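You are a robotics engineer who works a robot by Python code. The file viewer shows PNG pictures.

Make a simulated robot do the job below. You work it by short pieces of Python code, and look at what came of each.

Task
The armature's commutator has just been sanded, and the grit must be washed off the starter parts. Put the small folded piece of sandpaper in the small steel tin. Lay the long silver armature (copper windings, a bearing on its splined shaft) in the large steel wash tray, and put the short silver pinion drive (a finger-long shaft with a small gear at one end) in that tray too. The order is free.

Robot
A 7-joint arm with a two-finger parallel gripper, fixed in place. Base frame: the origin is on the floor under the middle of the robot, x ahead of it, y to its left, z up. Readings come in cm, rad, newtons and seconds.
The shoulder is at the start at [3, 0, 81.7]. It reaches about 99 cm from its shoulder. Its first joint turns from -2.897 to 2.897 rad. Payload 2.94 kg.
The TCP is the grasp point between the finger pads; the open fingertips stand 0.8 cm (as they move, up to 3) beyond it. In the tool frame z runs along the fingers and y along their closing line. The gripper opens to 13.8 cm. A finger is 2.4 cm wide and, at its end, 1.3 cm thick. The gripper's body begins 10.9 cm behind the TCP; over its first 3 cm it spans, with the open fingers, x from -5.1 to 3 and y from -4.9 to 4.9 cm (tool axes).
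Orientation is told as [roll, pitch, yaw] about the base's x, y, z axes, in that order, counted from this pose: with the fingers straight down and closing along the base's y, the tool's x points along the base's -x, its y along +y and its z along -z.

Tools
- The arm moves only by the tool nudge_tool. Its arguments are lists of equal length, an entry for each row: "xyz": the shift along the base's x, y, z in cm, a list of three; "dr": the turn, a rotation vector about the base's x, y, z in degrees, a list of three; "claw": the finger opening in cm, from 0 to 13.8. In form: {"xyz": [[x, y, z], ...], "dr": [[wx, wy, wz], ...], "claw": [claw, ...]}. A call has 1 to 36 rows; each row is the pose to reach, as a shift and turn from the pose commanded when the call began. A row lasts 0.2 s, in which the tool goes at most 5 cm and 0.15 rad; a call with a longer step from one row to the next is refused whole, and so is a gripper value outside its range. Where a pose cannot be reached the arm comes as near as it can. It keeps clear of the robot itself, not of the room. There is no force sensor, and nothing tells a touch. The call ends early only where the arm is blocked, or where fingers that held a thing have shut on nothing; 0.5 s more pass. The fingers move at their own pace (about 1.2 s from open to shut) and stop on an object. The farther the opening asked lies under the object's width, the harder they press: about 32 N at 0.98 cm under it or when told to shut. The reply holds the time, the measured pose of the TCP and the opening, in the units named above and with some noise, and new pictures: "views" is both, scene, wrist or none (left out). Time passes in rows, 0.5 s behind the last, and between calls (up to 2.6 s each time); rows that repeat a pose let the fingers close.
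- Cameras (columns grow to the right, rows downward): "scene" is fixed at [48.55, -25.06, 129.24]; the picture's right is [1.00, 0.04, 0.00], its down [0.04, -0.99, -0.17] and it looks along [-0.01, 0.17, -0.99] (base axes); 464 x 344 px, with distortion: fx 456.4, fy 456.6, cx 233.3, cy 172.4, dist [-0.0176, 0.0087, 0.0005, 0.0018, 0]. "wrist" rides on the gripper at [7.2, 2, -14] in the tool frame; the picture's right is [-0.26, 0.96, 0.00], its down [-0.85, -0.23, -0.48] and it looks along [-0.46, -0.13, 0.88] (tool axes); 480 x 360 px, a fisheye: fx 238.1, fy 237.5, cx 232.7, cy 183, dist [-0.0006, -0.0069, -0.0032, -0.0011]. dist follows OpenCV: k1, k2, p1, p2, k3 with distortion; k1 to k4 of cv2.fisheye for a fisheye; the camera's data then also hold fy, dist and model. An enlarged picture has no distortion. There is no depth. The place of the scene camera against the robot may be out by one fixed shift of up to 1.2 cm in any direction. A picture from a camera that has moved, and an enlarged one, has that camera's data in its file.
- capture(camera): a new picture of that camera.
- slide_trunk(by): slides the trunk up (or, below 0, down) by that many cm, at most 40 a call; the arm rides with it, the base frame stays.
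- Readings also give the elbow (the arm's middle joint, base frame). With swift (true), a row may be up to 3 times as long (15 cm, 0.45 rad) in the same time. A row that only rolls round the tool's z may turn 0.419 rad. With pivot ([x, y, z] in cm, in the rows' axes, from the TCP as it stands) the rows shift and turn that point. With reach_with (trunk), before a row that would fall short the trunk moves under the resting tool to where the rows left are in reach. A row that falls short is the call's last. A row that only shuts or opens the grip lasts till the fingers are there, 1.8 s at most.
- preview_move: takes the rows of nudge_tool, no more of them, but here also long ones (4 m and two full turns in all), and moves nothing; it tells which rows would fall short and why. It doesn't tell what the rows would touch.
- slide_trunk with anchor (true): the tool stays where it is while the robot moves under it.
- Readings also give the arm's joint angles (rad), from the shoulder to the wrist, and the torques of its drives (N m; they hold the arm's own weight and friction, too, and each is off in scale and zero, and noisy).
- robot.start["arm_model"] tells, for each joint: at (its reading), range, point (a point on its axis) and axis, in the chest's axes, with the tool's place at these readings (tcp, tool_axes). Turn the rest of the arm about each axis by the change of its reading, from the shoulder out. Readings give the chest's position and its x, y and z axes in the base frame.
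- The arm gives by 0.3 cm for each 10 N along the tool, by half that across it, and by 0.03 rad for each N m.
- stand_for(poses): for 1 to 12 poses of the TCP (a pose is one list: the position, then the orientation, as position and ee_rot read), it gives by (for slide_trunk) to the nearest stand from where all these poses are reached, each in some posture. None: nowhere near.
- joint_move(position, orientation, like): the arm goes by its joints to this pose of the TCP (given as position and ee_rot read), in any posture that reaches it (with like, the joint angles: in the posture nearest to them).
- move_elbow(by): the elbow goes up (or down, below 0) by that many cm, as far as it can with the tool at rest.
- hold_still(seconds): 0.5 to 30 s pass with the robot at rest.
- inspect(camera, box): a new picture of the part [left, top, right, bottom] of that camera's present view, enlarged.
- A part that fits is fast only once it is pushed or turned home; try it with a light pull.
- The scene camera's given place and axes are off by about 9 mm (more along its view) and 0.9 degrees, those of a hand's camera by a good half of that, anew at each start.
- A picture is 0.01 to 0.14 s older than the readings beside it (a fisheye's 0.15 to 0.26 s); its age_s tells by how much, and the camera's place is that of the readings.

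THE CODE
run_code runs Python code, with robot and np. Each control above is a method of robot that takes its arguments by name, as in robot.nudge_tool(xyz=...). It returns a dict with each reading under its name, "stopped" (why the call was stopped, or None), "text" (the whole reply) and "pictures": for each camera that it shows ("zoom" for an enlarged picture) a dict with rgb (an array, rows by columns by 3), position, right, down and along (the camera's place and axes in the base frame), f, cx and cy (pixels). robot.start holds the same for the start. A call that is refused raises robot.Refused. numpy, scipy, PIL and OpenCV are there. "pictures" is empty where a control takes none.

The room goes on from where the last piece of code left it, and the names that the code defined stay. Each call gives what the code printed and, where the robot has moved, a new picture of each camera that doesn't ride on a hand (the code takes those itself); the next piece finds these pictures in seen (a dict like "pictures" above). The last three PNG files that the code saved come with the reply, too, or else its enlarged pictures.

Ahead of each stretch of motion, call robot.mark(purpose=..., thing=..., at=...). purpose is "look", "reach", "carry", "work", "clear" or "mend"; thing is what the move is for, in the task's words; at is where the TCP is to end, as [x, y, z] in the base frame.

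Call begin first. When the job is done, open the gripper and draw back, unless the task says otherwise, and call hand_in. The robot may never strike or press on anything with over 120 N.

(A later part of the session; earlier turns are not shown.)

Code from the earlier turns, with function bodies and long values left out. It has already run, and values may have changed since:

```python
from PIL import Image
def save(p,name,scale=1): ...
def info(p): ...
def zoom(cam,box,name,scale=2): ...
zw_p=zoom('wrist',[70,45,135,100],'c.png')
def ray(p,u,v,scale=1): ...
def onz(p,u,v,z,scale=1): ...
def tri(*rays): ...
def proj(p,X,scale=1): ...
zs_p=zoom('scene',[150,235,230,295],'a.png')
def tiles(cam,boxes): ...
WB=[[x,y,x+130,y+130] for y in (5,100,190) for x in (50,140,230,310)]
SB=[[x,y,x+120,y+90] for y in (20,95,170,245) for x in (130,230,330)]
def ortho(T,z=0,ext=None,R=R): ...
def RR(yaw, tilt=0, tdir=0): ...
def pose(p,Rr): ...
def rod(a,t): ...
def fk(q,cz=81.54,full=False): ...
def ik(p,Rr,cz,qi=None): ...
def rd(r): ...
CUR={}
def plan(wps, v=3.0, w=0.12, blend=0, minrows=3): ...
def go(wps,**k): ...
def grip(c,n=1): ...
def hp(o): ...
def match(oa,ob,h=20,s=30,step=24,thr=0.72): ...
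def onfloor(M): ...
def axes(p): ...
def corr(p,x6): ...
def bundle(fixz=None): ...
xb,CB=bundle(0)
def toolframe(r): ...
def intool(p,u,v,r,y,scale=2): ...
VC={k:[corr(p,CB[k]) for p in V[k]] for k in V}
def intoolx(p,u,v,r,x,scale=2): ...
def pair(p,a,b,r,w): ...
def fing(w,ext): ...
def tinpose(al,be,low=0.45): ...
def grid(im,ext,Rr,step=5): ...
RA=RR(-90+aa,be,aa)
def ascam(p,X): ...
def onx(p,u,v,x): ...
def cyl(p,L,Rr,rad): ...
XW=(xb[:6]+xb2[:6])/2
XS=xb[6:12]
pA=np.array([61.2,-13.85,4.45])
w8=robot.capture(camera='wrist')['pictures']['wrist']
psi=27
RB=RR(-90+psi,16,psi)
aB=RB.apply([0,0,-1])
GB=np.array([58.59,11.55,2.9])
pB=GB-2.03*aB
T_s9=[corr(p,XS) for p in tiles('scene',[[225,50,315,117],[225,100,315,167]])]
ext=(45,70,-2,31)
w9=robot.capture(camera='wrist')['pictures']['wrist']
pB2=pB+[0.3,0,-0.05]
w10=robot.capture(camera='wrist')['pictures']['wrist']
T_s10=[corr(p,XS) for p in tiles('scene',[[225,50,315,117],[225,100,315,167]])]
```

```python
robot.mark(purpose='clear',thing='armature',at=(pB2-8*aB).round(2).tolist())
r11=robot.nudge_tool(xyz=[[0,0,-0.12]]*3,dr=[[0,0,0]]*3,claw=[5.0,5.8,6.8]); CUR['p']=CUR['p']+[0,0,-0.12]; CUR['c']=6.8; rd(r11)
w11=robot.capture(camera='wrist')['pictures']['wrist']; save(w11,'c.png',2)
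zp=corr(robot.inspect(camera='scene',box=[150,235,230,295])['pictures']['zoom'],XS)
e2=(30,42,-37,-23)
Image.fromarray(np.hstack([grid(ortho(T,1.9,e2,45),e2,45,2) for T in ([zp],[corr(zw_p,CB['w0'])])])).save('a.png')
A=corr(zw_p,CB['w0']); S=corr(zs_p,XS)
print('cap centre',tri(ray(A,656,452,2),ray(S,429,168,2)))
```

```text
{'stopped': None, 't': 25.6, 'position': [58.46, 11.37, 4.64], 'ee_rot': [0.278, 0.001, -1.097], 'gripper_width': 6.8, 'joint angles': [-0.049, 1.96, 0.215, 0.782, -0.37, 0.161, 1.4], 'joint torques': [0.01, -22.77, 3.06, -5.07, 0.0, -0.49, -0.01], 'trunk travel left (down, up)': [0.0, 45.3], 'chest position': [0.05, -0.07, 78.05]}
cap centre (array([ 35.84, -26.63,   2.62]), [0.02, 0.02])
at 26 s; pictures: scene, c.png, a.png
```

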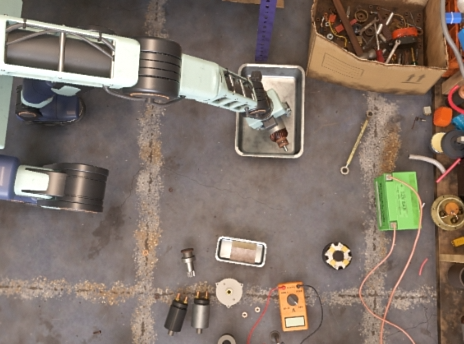

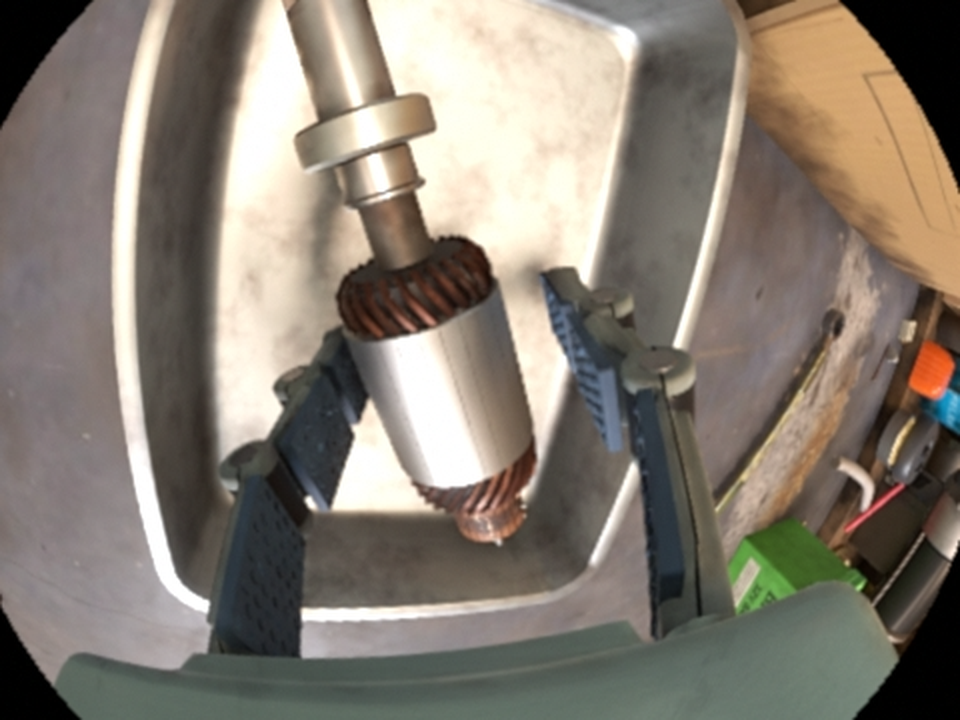

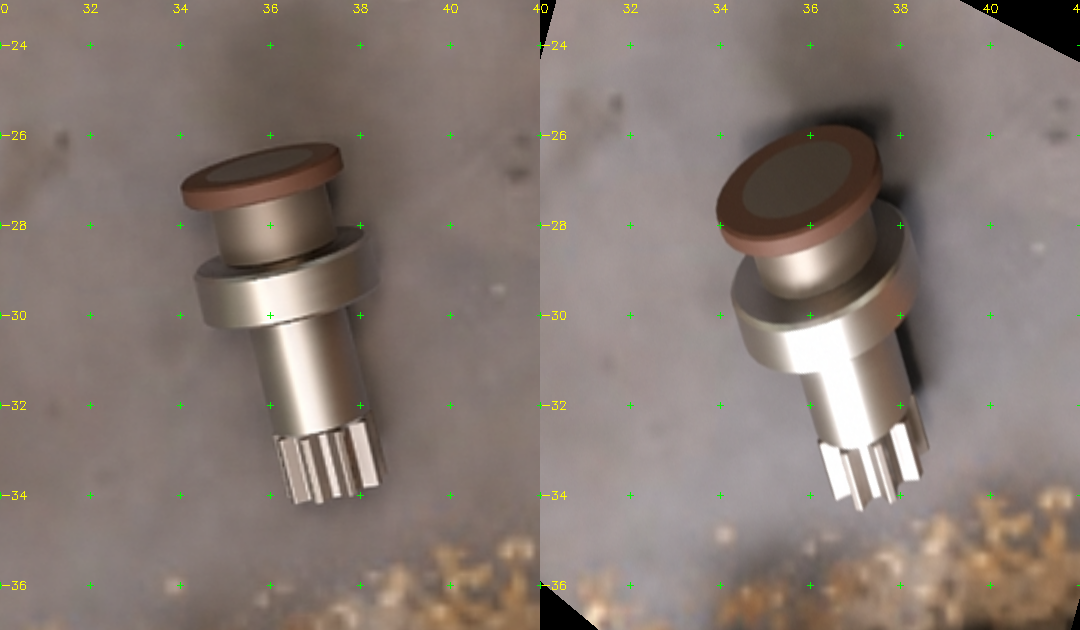

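```python
RP=RR(-77); pP=np.array([36.42,-29.2,3.5])
robot.mark(purpose='reach',thing='pinion drive',at=pP.tolist())
nB=RB.apply([0,1,0])
r12=go([(CUR['p']-3*aB-0.25*nB,RB,7.2),(CUR['p']-8*aB-0.3*nB,RB,7.2),(pP+[0,0,6.5],RP,6.2)],v=3.5,blend=0.7)
T_s12=[corr(p,XS) for p in tiles('scene',[[225,50,315,117],[225,100,315,167]])]
Image.fromarray(np.hstack([grid(ortho(T_s12,z,ext,28),ext,28) for z in (5.5,2.9)])).save('a.png')
z12=zoom('wrist',[150,80,320,250],'b.png')
Image.fromarray(grid(ortho([corr(z12,XW)],2.05,e2,45),e2,45,2)).save('c.png')
```

```text
18 rows; cmd [ 36.42 -29.2   10.  ] [0.0, 0.0, -1.344]
{'stopped': None, 't': 29.5, 'position': [36.64, -29.09, 9.92], 'ee_rot': [0.001, 0.0, -1.348], 'gripper_width': 6.26, 'joint angles': [0.81, 1.67, 0.113, 1.319, -0.644, 0.188, 1.162], 'joint torques': [-0.12, -21.02, 2.01, -2.37, -0.04, 0.13, 0.06], 'trunk travel left (down, up)': [0.0, 45.3], 'chest position': [0.05, -0.07, 78.03]}
b.png (480, 480, 3) {'position': array([ 36.79, -21.54,  23.96]), 'right': array([ 1.  , -0.04,  0.  ]), 'down': array([-0.04, -0.88,  0.47]), 'along': array([-0.02, -0.47, -0.88]), 'f': 599.3, 'cx': 232.7, 'cy': 295.0, 'age_s': 0.164}
at 30 s; pictures: scene, a.png, b.png, c.png
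```

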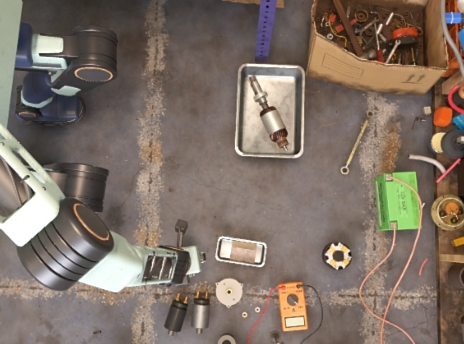

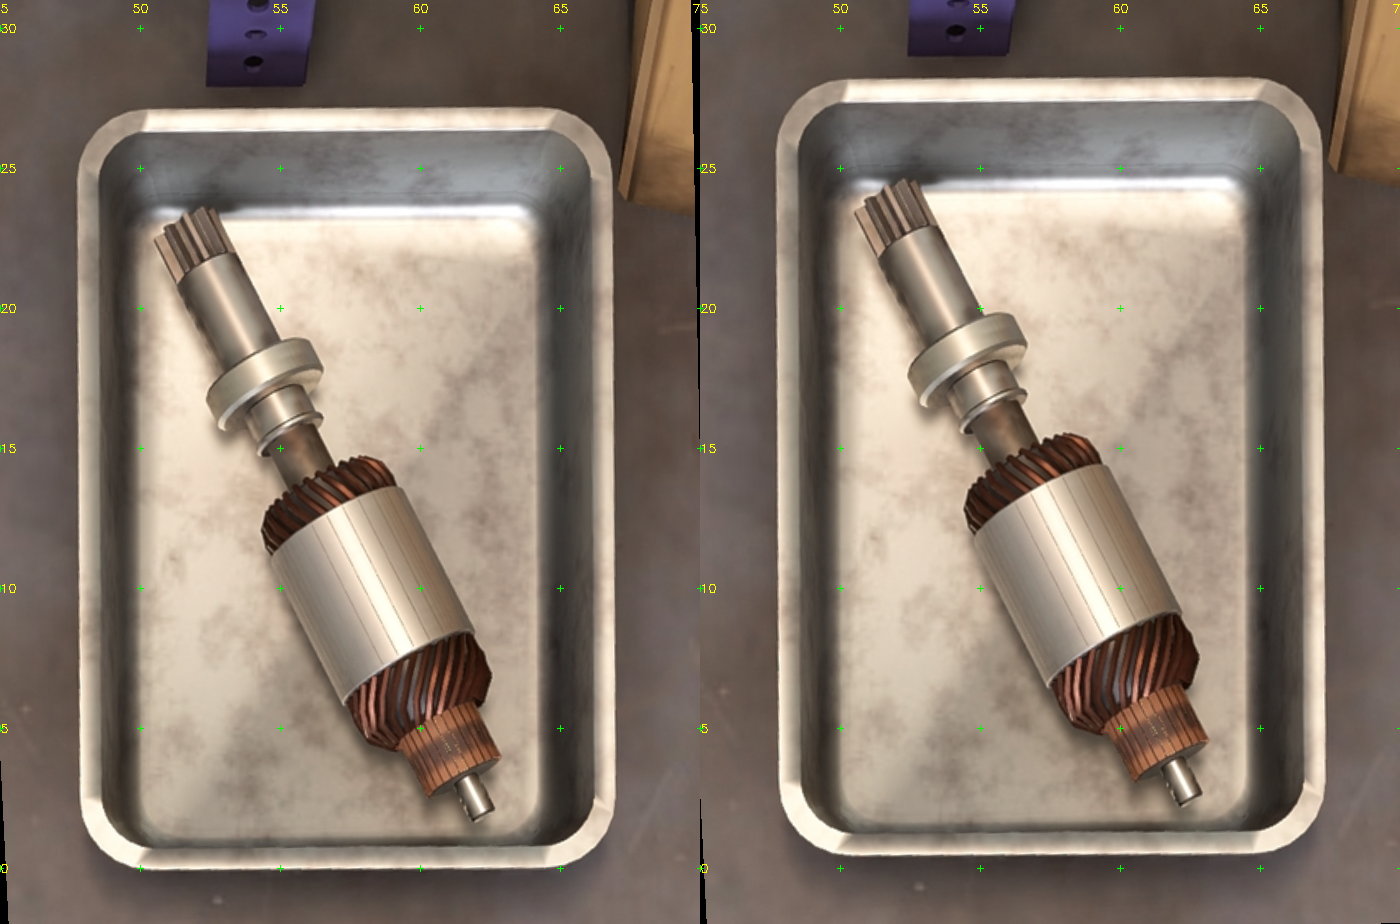

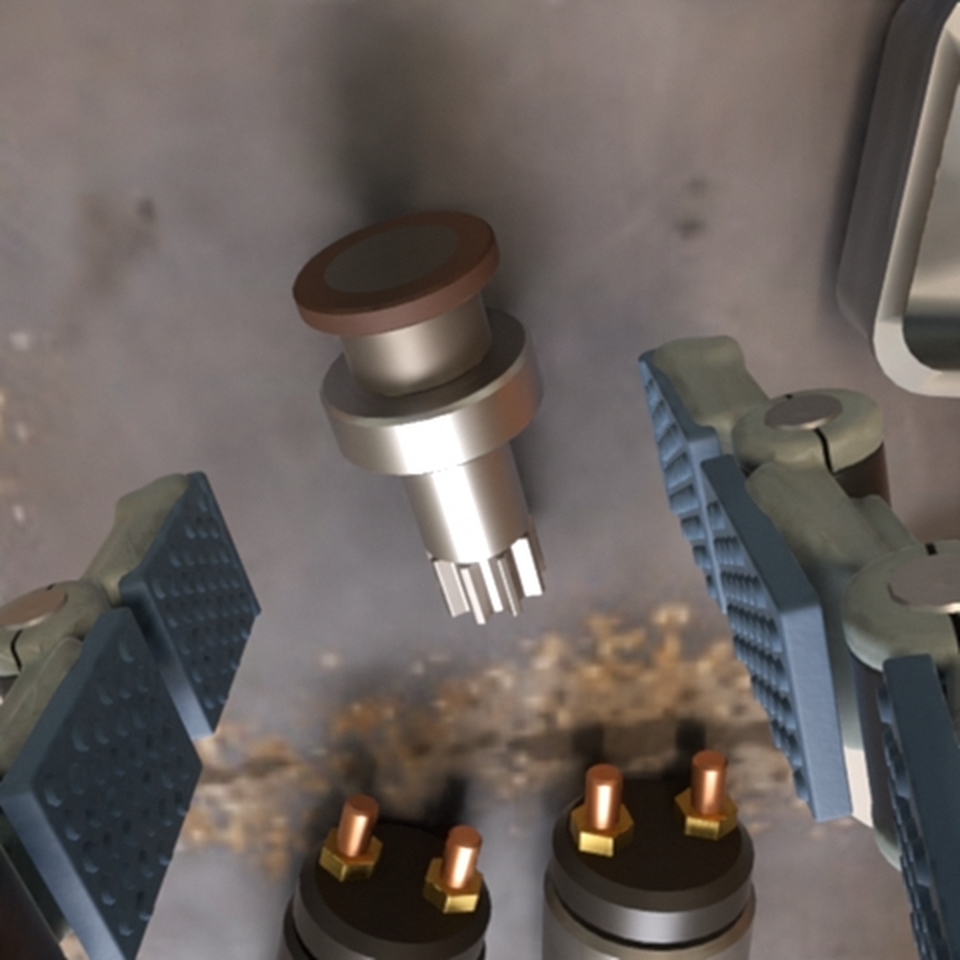

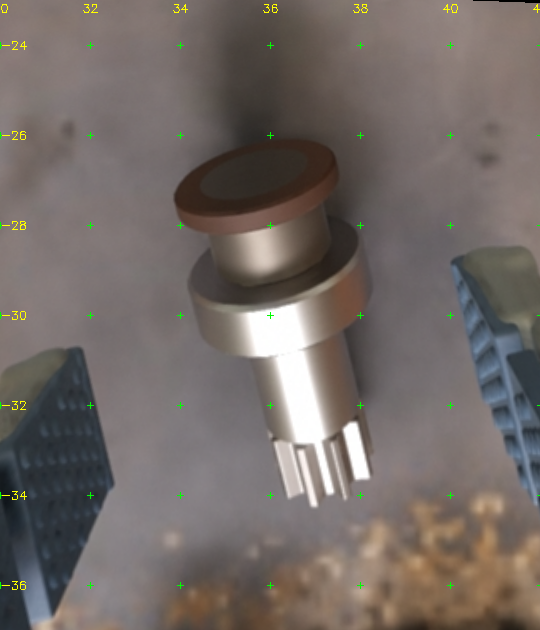

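```python
pP=np.array([36.72,-31.4,3.45])
robot.mark(purpose='reach',thing='pinion drive',at=pP.tolist())
r13=go([(pP+[0,0,3.3],RP,5.0),(pP,RP,4.6)],v=1.7,blend=0.8)
z13a=zoom('wrist',[150,80,320,250],'a.png')
```

```text
7 rows; cmd [ 36.72 -31.4    3.45] [0.0, 0.0, -1.344]
{'stopped': None, 't': 31.4, 'position': [36.86, -31.45, 3.51], 'ee_rot': [0.004, 0.004, -1.347], 'gripper_width': 4.6, 'joint angles': [0.89, 1.908, 0.213, 0.963, -0.646, 0.328, 1.007], 'joint torques': [-0.16, -20.98, 2.19, -3.17, -0.03, 0.13, 0.1], 'trunk travel left (down, up)': [0.0, 45.3], 'chest position': [0.05, -0.07, 78.03]}
a.png (480, 480, 3) {'position': array([ 36.95, -23.69,  17.43]), 'right': array([ 1.  , -0.04,  0.  ]), 'down': array([-0.04, -0.88,  0.47]), 'along': array([-0.02, -0.47, -0.88]), 'f': 599.3, 'cx': 232.7, 'cy': 295.0, 'age_s': 0.188}
at 31 s; pictures: scene, a.png
```

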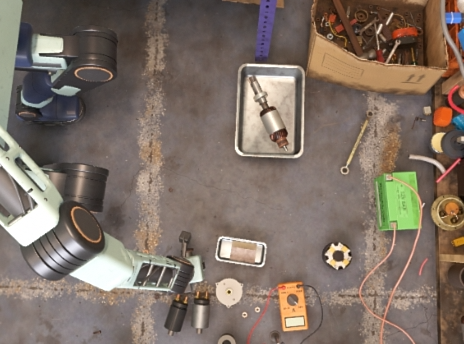

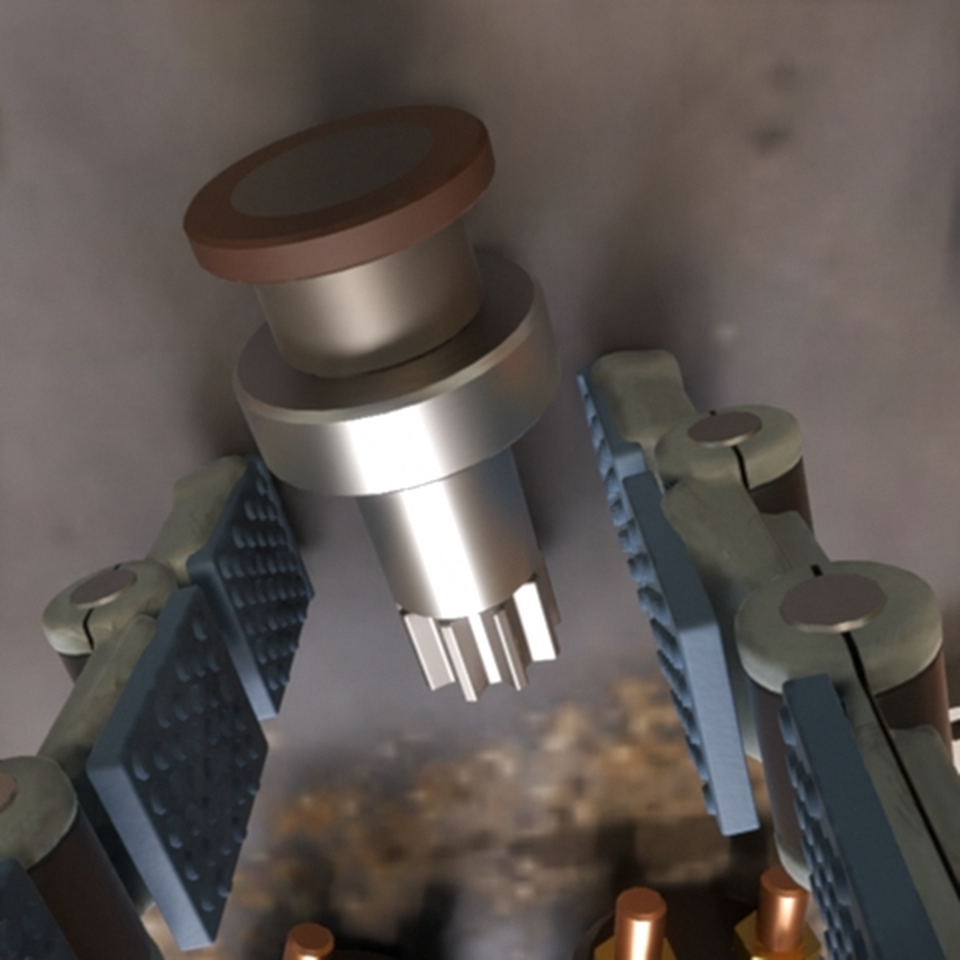

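```python
C=ascam(z13a,XW)
e_top=onz(C,440,481,3.5-3.85,2); print('collar top edge',e_top,'gear start',onz(C,480,611,3.5-2.45,2),'cap',onz(C,333,170,3.5-2.62,2),'tips',onx(C,576,375,1.2))
if e_top[0]>1.22:
    r14=grip(1.3)
    z14=zoom('wrist',[150,80,320,250],'a.png')
```

```text
collar top edge [ 1.43  0.37 -0.35] gear start [-1.14  0.2   1.05] cap [4.9  0.07 0.88] tips [1.2  2.22 2.78]
{'stopped': None, 't': 32.7, 'position': [36.88, -31.5, 3.52], 'ee_rot': [0.005, -0.006, -1.347], 'gripper_width': 2.22, 'joint angles': [0.881, 1.904, 0.201, 0.97, -0.646, 0.314, 1.021], 'joint torques': [1.2, -18.17, 1.59, -3.2, -0.17, 0.67, 0.01], 'trunk travel left (down, up)': [0.0, 45.3], 'chest position': [0.04, -0.06, 78.04]}
a.png (480, 480, 3) {'position': array([ 36.94, -23.79,  17.45]), 'right': array([ 1.  , -0.04,  0.01]), 'down': array([-0.04, -0.88,  0.48]), 'along': array([-0.01, -0.48, -0.88]), 'f': 599.3, 'cx': 232.7, 'cy': 295.0, 'age_s': 0.182}
at 33 s; pictures: scene, a.png
```

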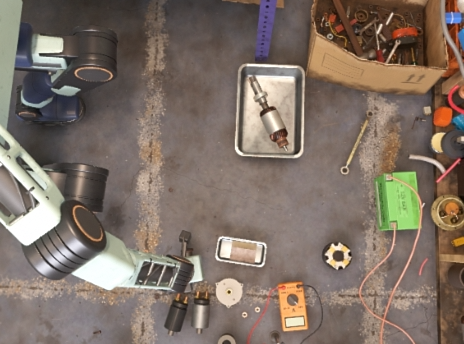

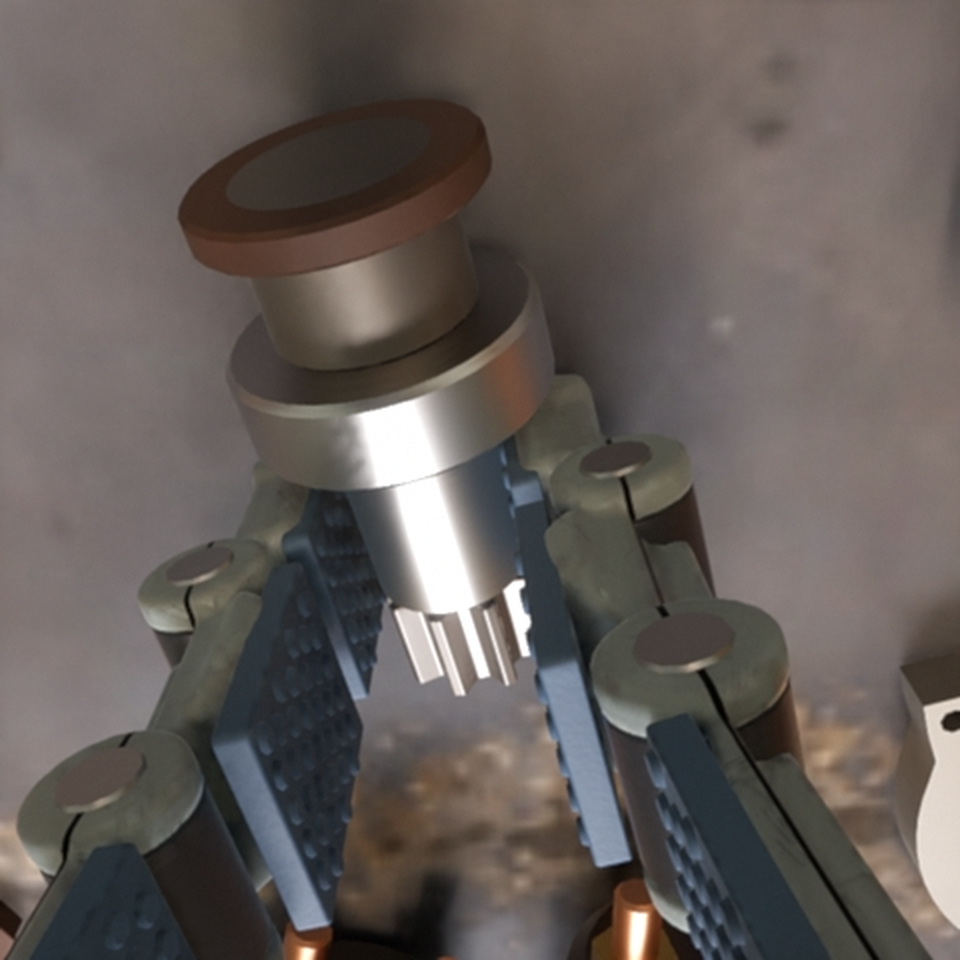

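```python
RQ=RR(-80); pQ=np.array([53.5,5.25,3.68]); print(ik(pQ,RQ,78.2))
robot.mark(purpose='carry',thing='pinion drive',at=pQ.tolist())
r15=go([(pP+[0,0,7.0],RP,1.3),(pQ+[0,0,7.8],RQ,1.3)],v=3.2,blend=1.0)
T_s15=[corr(p,XS) for p in tiles('scene',[[225,50,315,117],[225,100,315,167]])]
T_w15=[corr(p,XW) for p in tiles('wrist',WB)]
Image.fromarray(np.hstack([grid(ortho(T,z,ext,24),ext,24) for T,z in ((T_s15,2.9),(T_w15,2.9),(T_w15,5.5))])).save('a.png')
w15=robot.capture(camera='wrist')['pictures']['wrist']; save(w15,'c.png',2)
z15=zoom('wrist',[150,80,320,250],'b.png')
```

```text
(array([-0.02,  2.  ,  0.19,  0.66, -0.37,  0.5 ,  1.66]), np.float64(4.512553154328048e-08))
18 rows; cmd [53.5   5.25 11.48] [0.0, 0.0, -1.396]
{'stopped': None, 't': 36.8, 'position': [53.33, 5.03, 11.44], 'ee_rot': [0.0, 0.0, -1.392], 'gripper_width': 2.22, 'joint angles': [-0.028, 1.696, 0.113, 1.094, -0.312, 0.365, 1.7], 'joint torques': [0.36, -23.54, 2.43, -4.18, -0.06, 0.12, -0.02], 'trunk travel left (down, up)': [0.0, 45.3], 'chest position': [0.06, -0.07, 78.07]}
b.png (480, 480, 3) {'position': array([54.11, 12.72, 25.28]), 'right': array([ 1.  , -0.09,  0.  ]), 'down': array([-0.08, -0.88,  0.47]), 'along': array([-0.04, -0.47, -0.88]), 'f': 599.3, 'cx': 232.7, 'cy': 295.0, 'age_s': 0.179}
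at 37 s; pictures: scene, a.png, c.png, b.png
```

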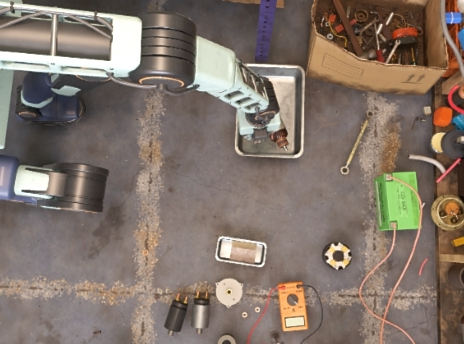

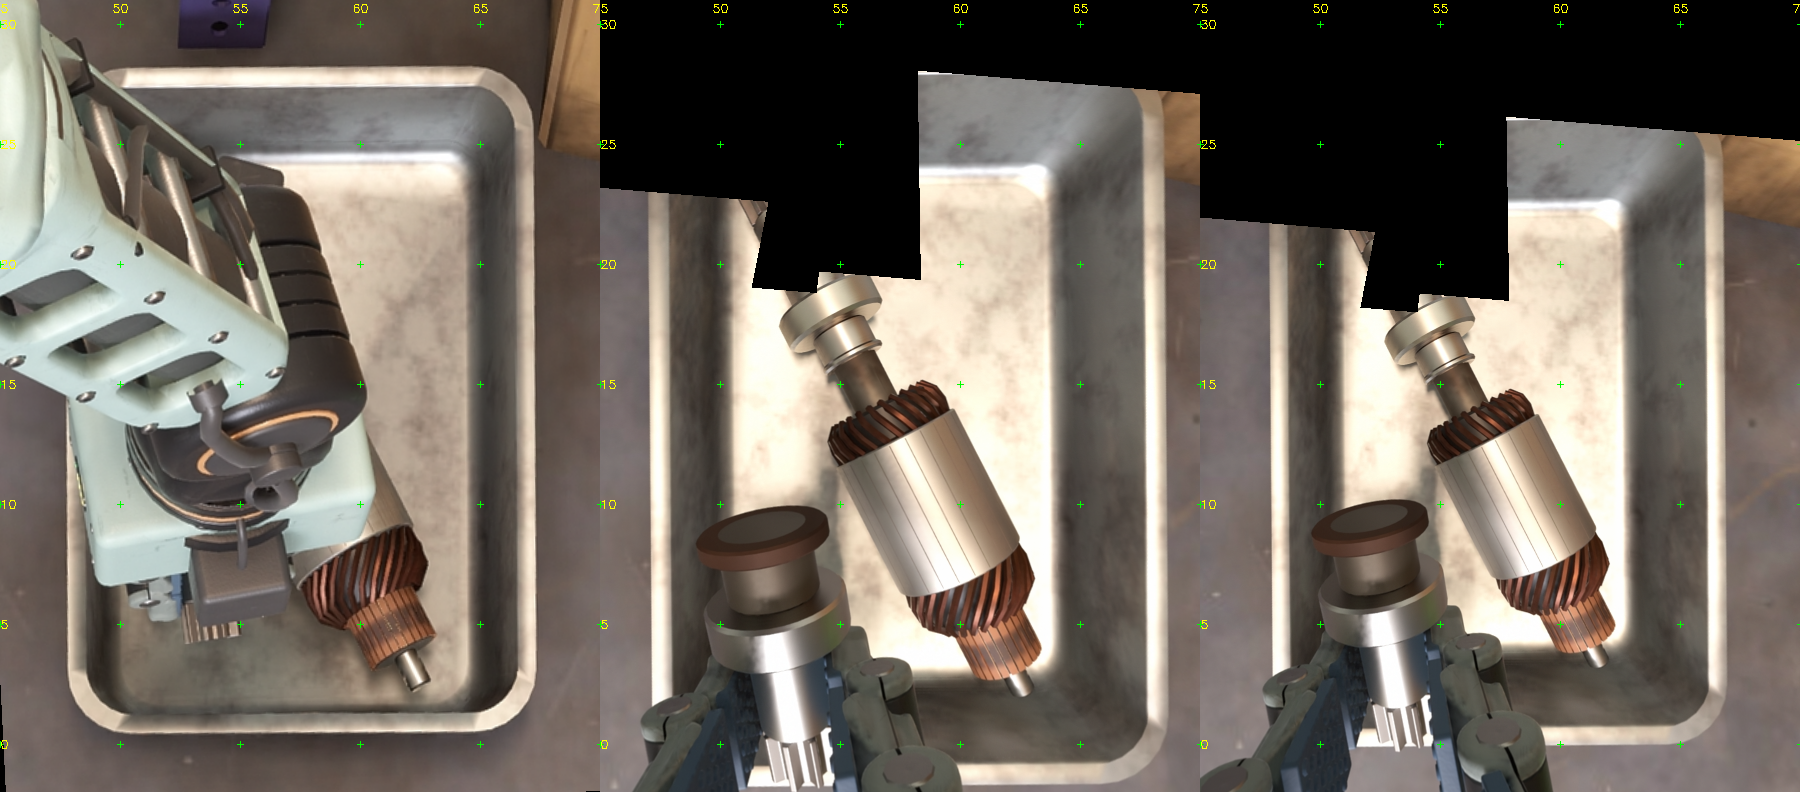

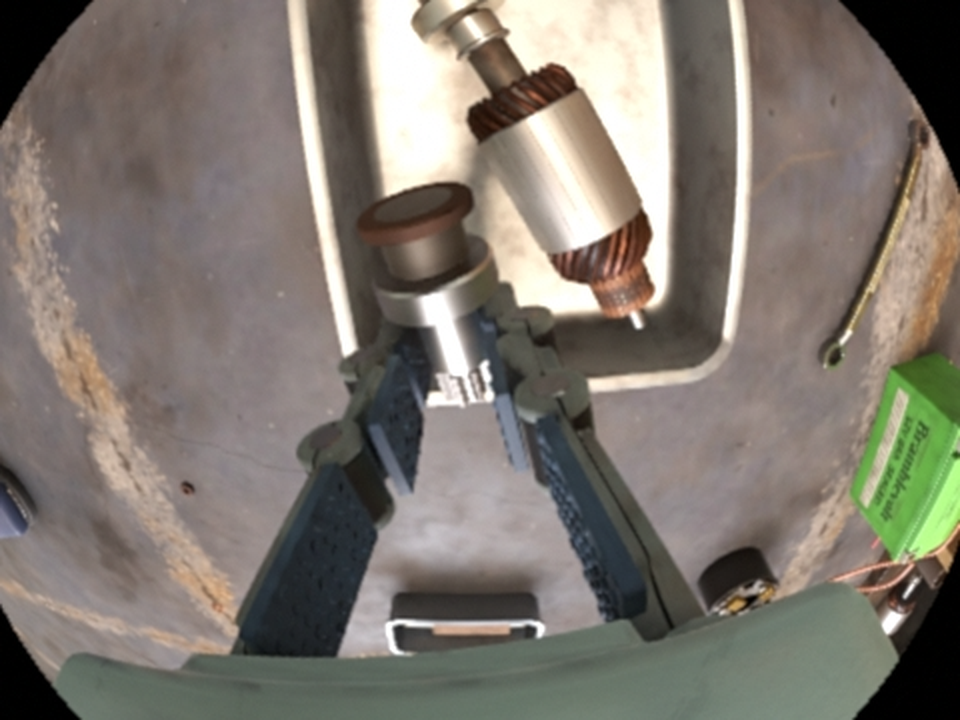

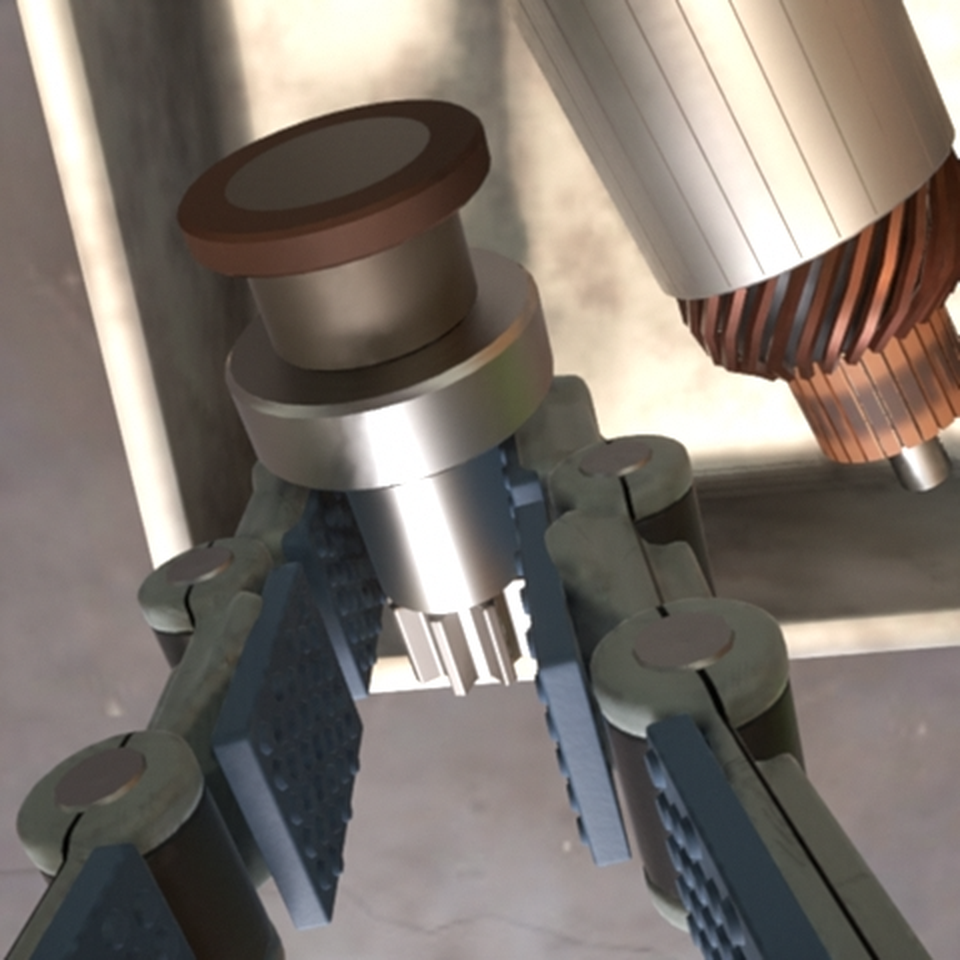

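```python
pQ2=np.array([53.55,5.35,3.62])
r16=go([(pQ2,RQ,1.3)],v=1.6)
if r16 and not r16['stopped'] and r16['position'][2]<4.1:
    robot.mark(purpose='clear',thing='pinion drive',at=[44,-4,24])
    r16=robot.nudge_tool(xyz=[[0,0,0]]*2,dr=[[0,0,0]]*2,claw=[2.3,3.3]); CUR['c']=3.3; rd(r16)
w16=robot.capture(camera='wrist')['pictures']['wrist']; save(w16,'c.png',2)
z16=zoom('wrist',[150,80,320,250],'b.png')
```

```text
8 rows; cmd [53.55  5.35  3.62] [0.0, 0.0, -1.396]
{'stopped': None, 't': 38.7, 'position': [53.44, 5.23, 3.82], 'ee_rot': [-0.001, 0.0, -1.392], 'gripper_width': 2.22, 'joint angles': [-0.037, 1.986, 0.15, 0.682, -0.291, 0.489, 1.627], 'joint torques': [-0.47, -20.23, 2.09, -4.97, 0.06, -0.41, 0.1], 'trunk travel left (down, up)': [0.0, 45.3], 'chest position': [0.03, -0.07, 78.09]}
{'stopped': None, 't': 39.4, 'position': [53.32, 5.3, 3.64], 'ee_rot': [0.0, 0.0, -1.397], 'gripper_width': 3.23, 'joint angles': [-0.038, 1.99, 0.148, 0.677, -0.29, 0.489, 1.632], 'joint torques': [0.46, -21.6, 1.78, -4.72, -0.03, 0.12, 0.03], 'trunk travel left (down, up)': [0.0, 45.3], 'chest position': [0.05, -0.07, 78.06]}
b.png (480, 480, 3) {'position': array([54.  , 12.81, 17.6 ]), 'right': array([ 1.  , -0.09, -0.  ]), 'down': array([-0.08, -0.88,  0.47]), 'along': array([-0.04, -0.47, -0.88]), 'f': 599.3, 'cx': 232.7, 'cy': 295.0, 'age_s': 0.183}
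at 39 s; pictures: scene, c.png, b.png
```

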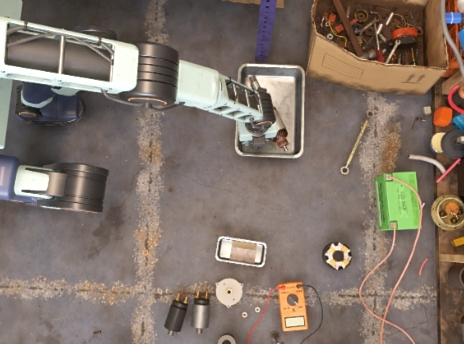

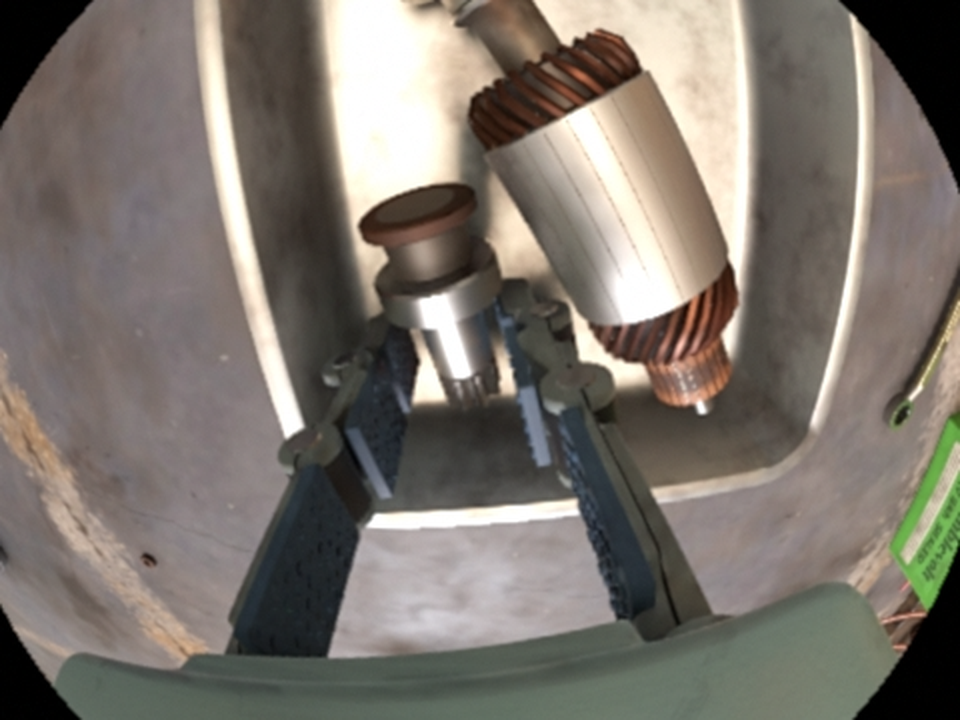

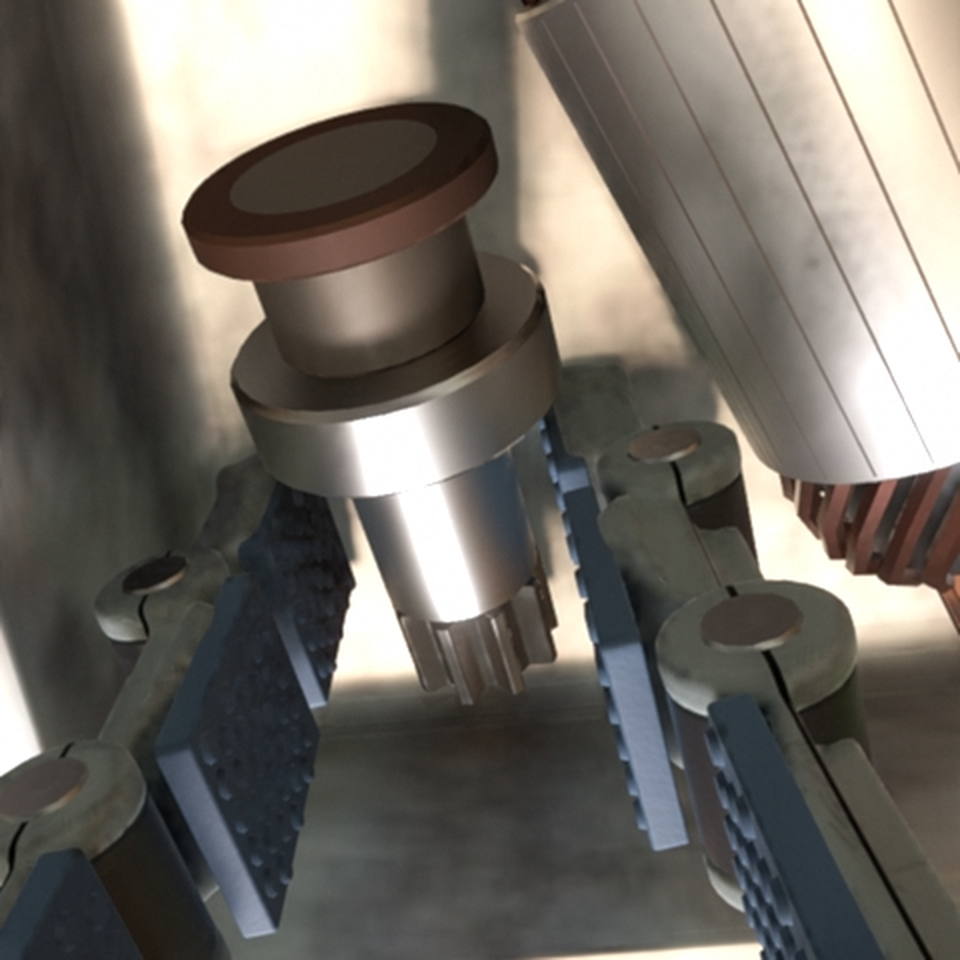

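```python
robot.mark(purpose='clear',thing='pinion drive',at=[45,-5,25])
r17=go([(pQ2+[0.05,-0.25,2],RQ,3.3),(pQ2+[0.05,-0.3,9],RQ,3.3),([45,-5,25],RQ,13.8)],v=2.5,blend=0.6)
T_s17=[corr(p,XS) for p in tiles('scene',SB)]
Image.fromarray(np.hstack([ortho(VC['s'],0,None,10),ortho(T_s17,0,None,10)])).save('a.png')
zf=zoom('scene',[205,55,345,165],'b.png')
zf2=zoom('wrist',[190,160,330,290],'c.png')
```

```text
14 rows; cmd [45. -5. 25.] [0.0, 0.0, -1.396]
{'stopped': None, 't': 42.5, 'position': [44.99, -5.01, 24.86], 'ee_rot': [0.003, 0.001, -1.396], 'gripper_width': 13.76, 'joint angles': [0.162, 1.236, 0.045, 1.805, -0.374, 0.105, 1.62], 'joint torques': [0.28, -19.61, 1.5, -2.49, 0.03, 0.24, 0.03], 'trunk travel left (down, up)': [0.0, 45.3], 'chest position': [0.05, -0.07, 78.06]}
b.png (348, 464, 3) {'position': array([ 48.55, -25.06, 129.24]), 'right': array([1.  , 0.04, 0.  ]), 'down': array([ 0.04, -0.99, -0.17]), 'along': array([-0.01,  0.17, -0.99]), 'f': 1441.5, 'cx': 100.3, 'cy': 371.3, 'age_s': 0.083}
c.png (480, 480, 3) {'position': array([45.55,  2.48, 39.01]), 'right': array([ 1.  , -0.09,  0.01]), 'down': array([-0.08, -0.88,  0.47]), 'along': array([-0.04, -0.47, -0.88]), 'f': 723.1, 'cx': 140.9, 'cy': 90.1, 'age_s': 0.168}
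at 43 s; pictures: scene, a.png, b.png, c.png
```

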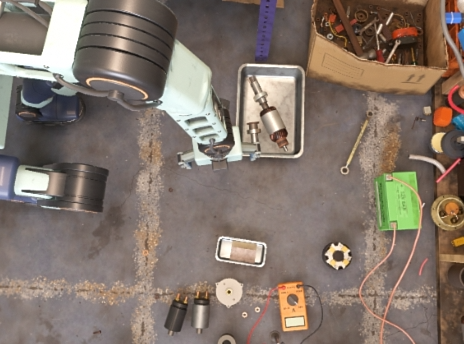

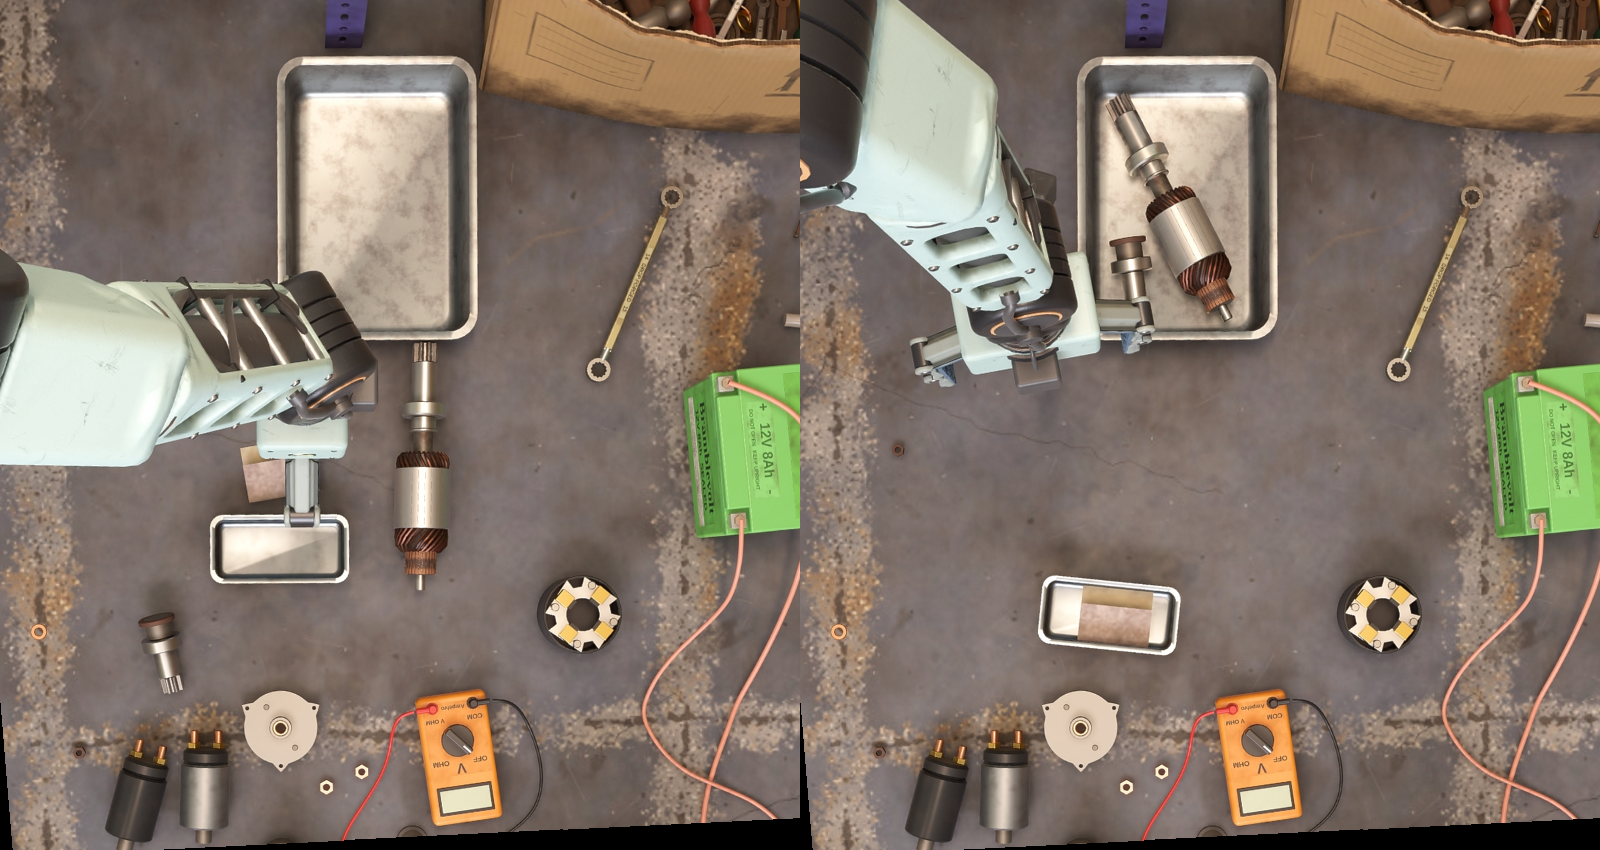

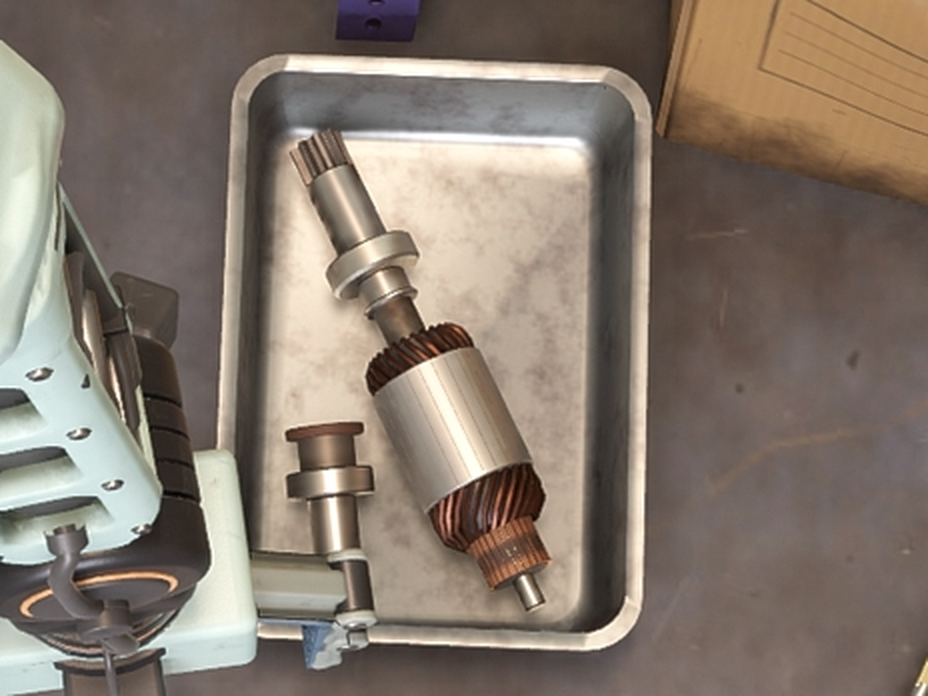

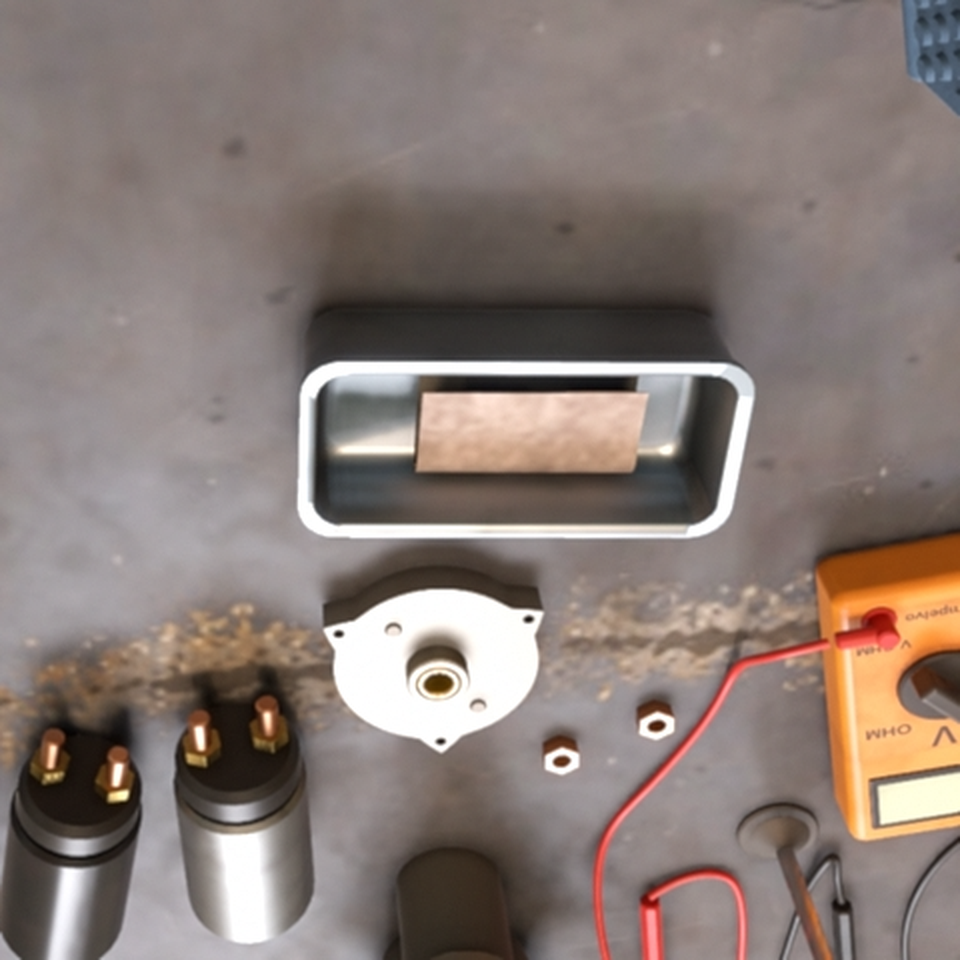

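Request:
hand_in()

```text
Handed in.
```

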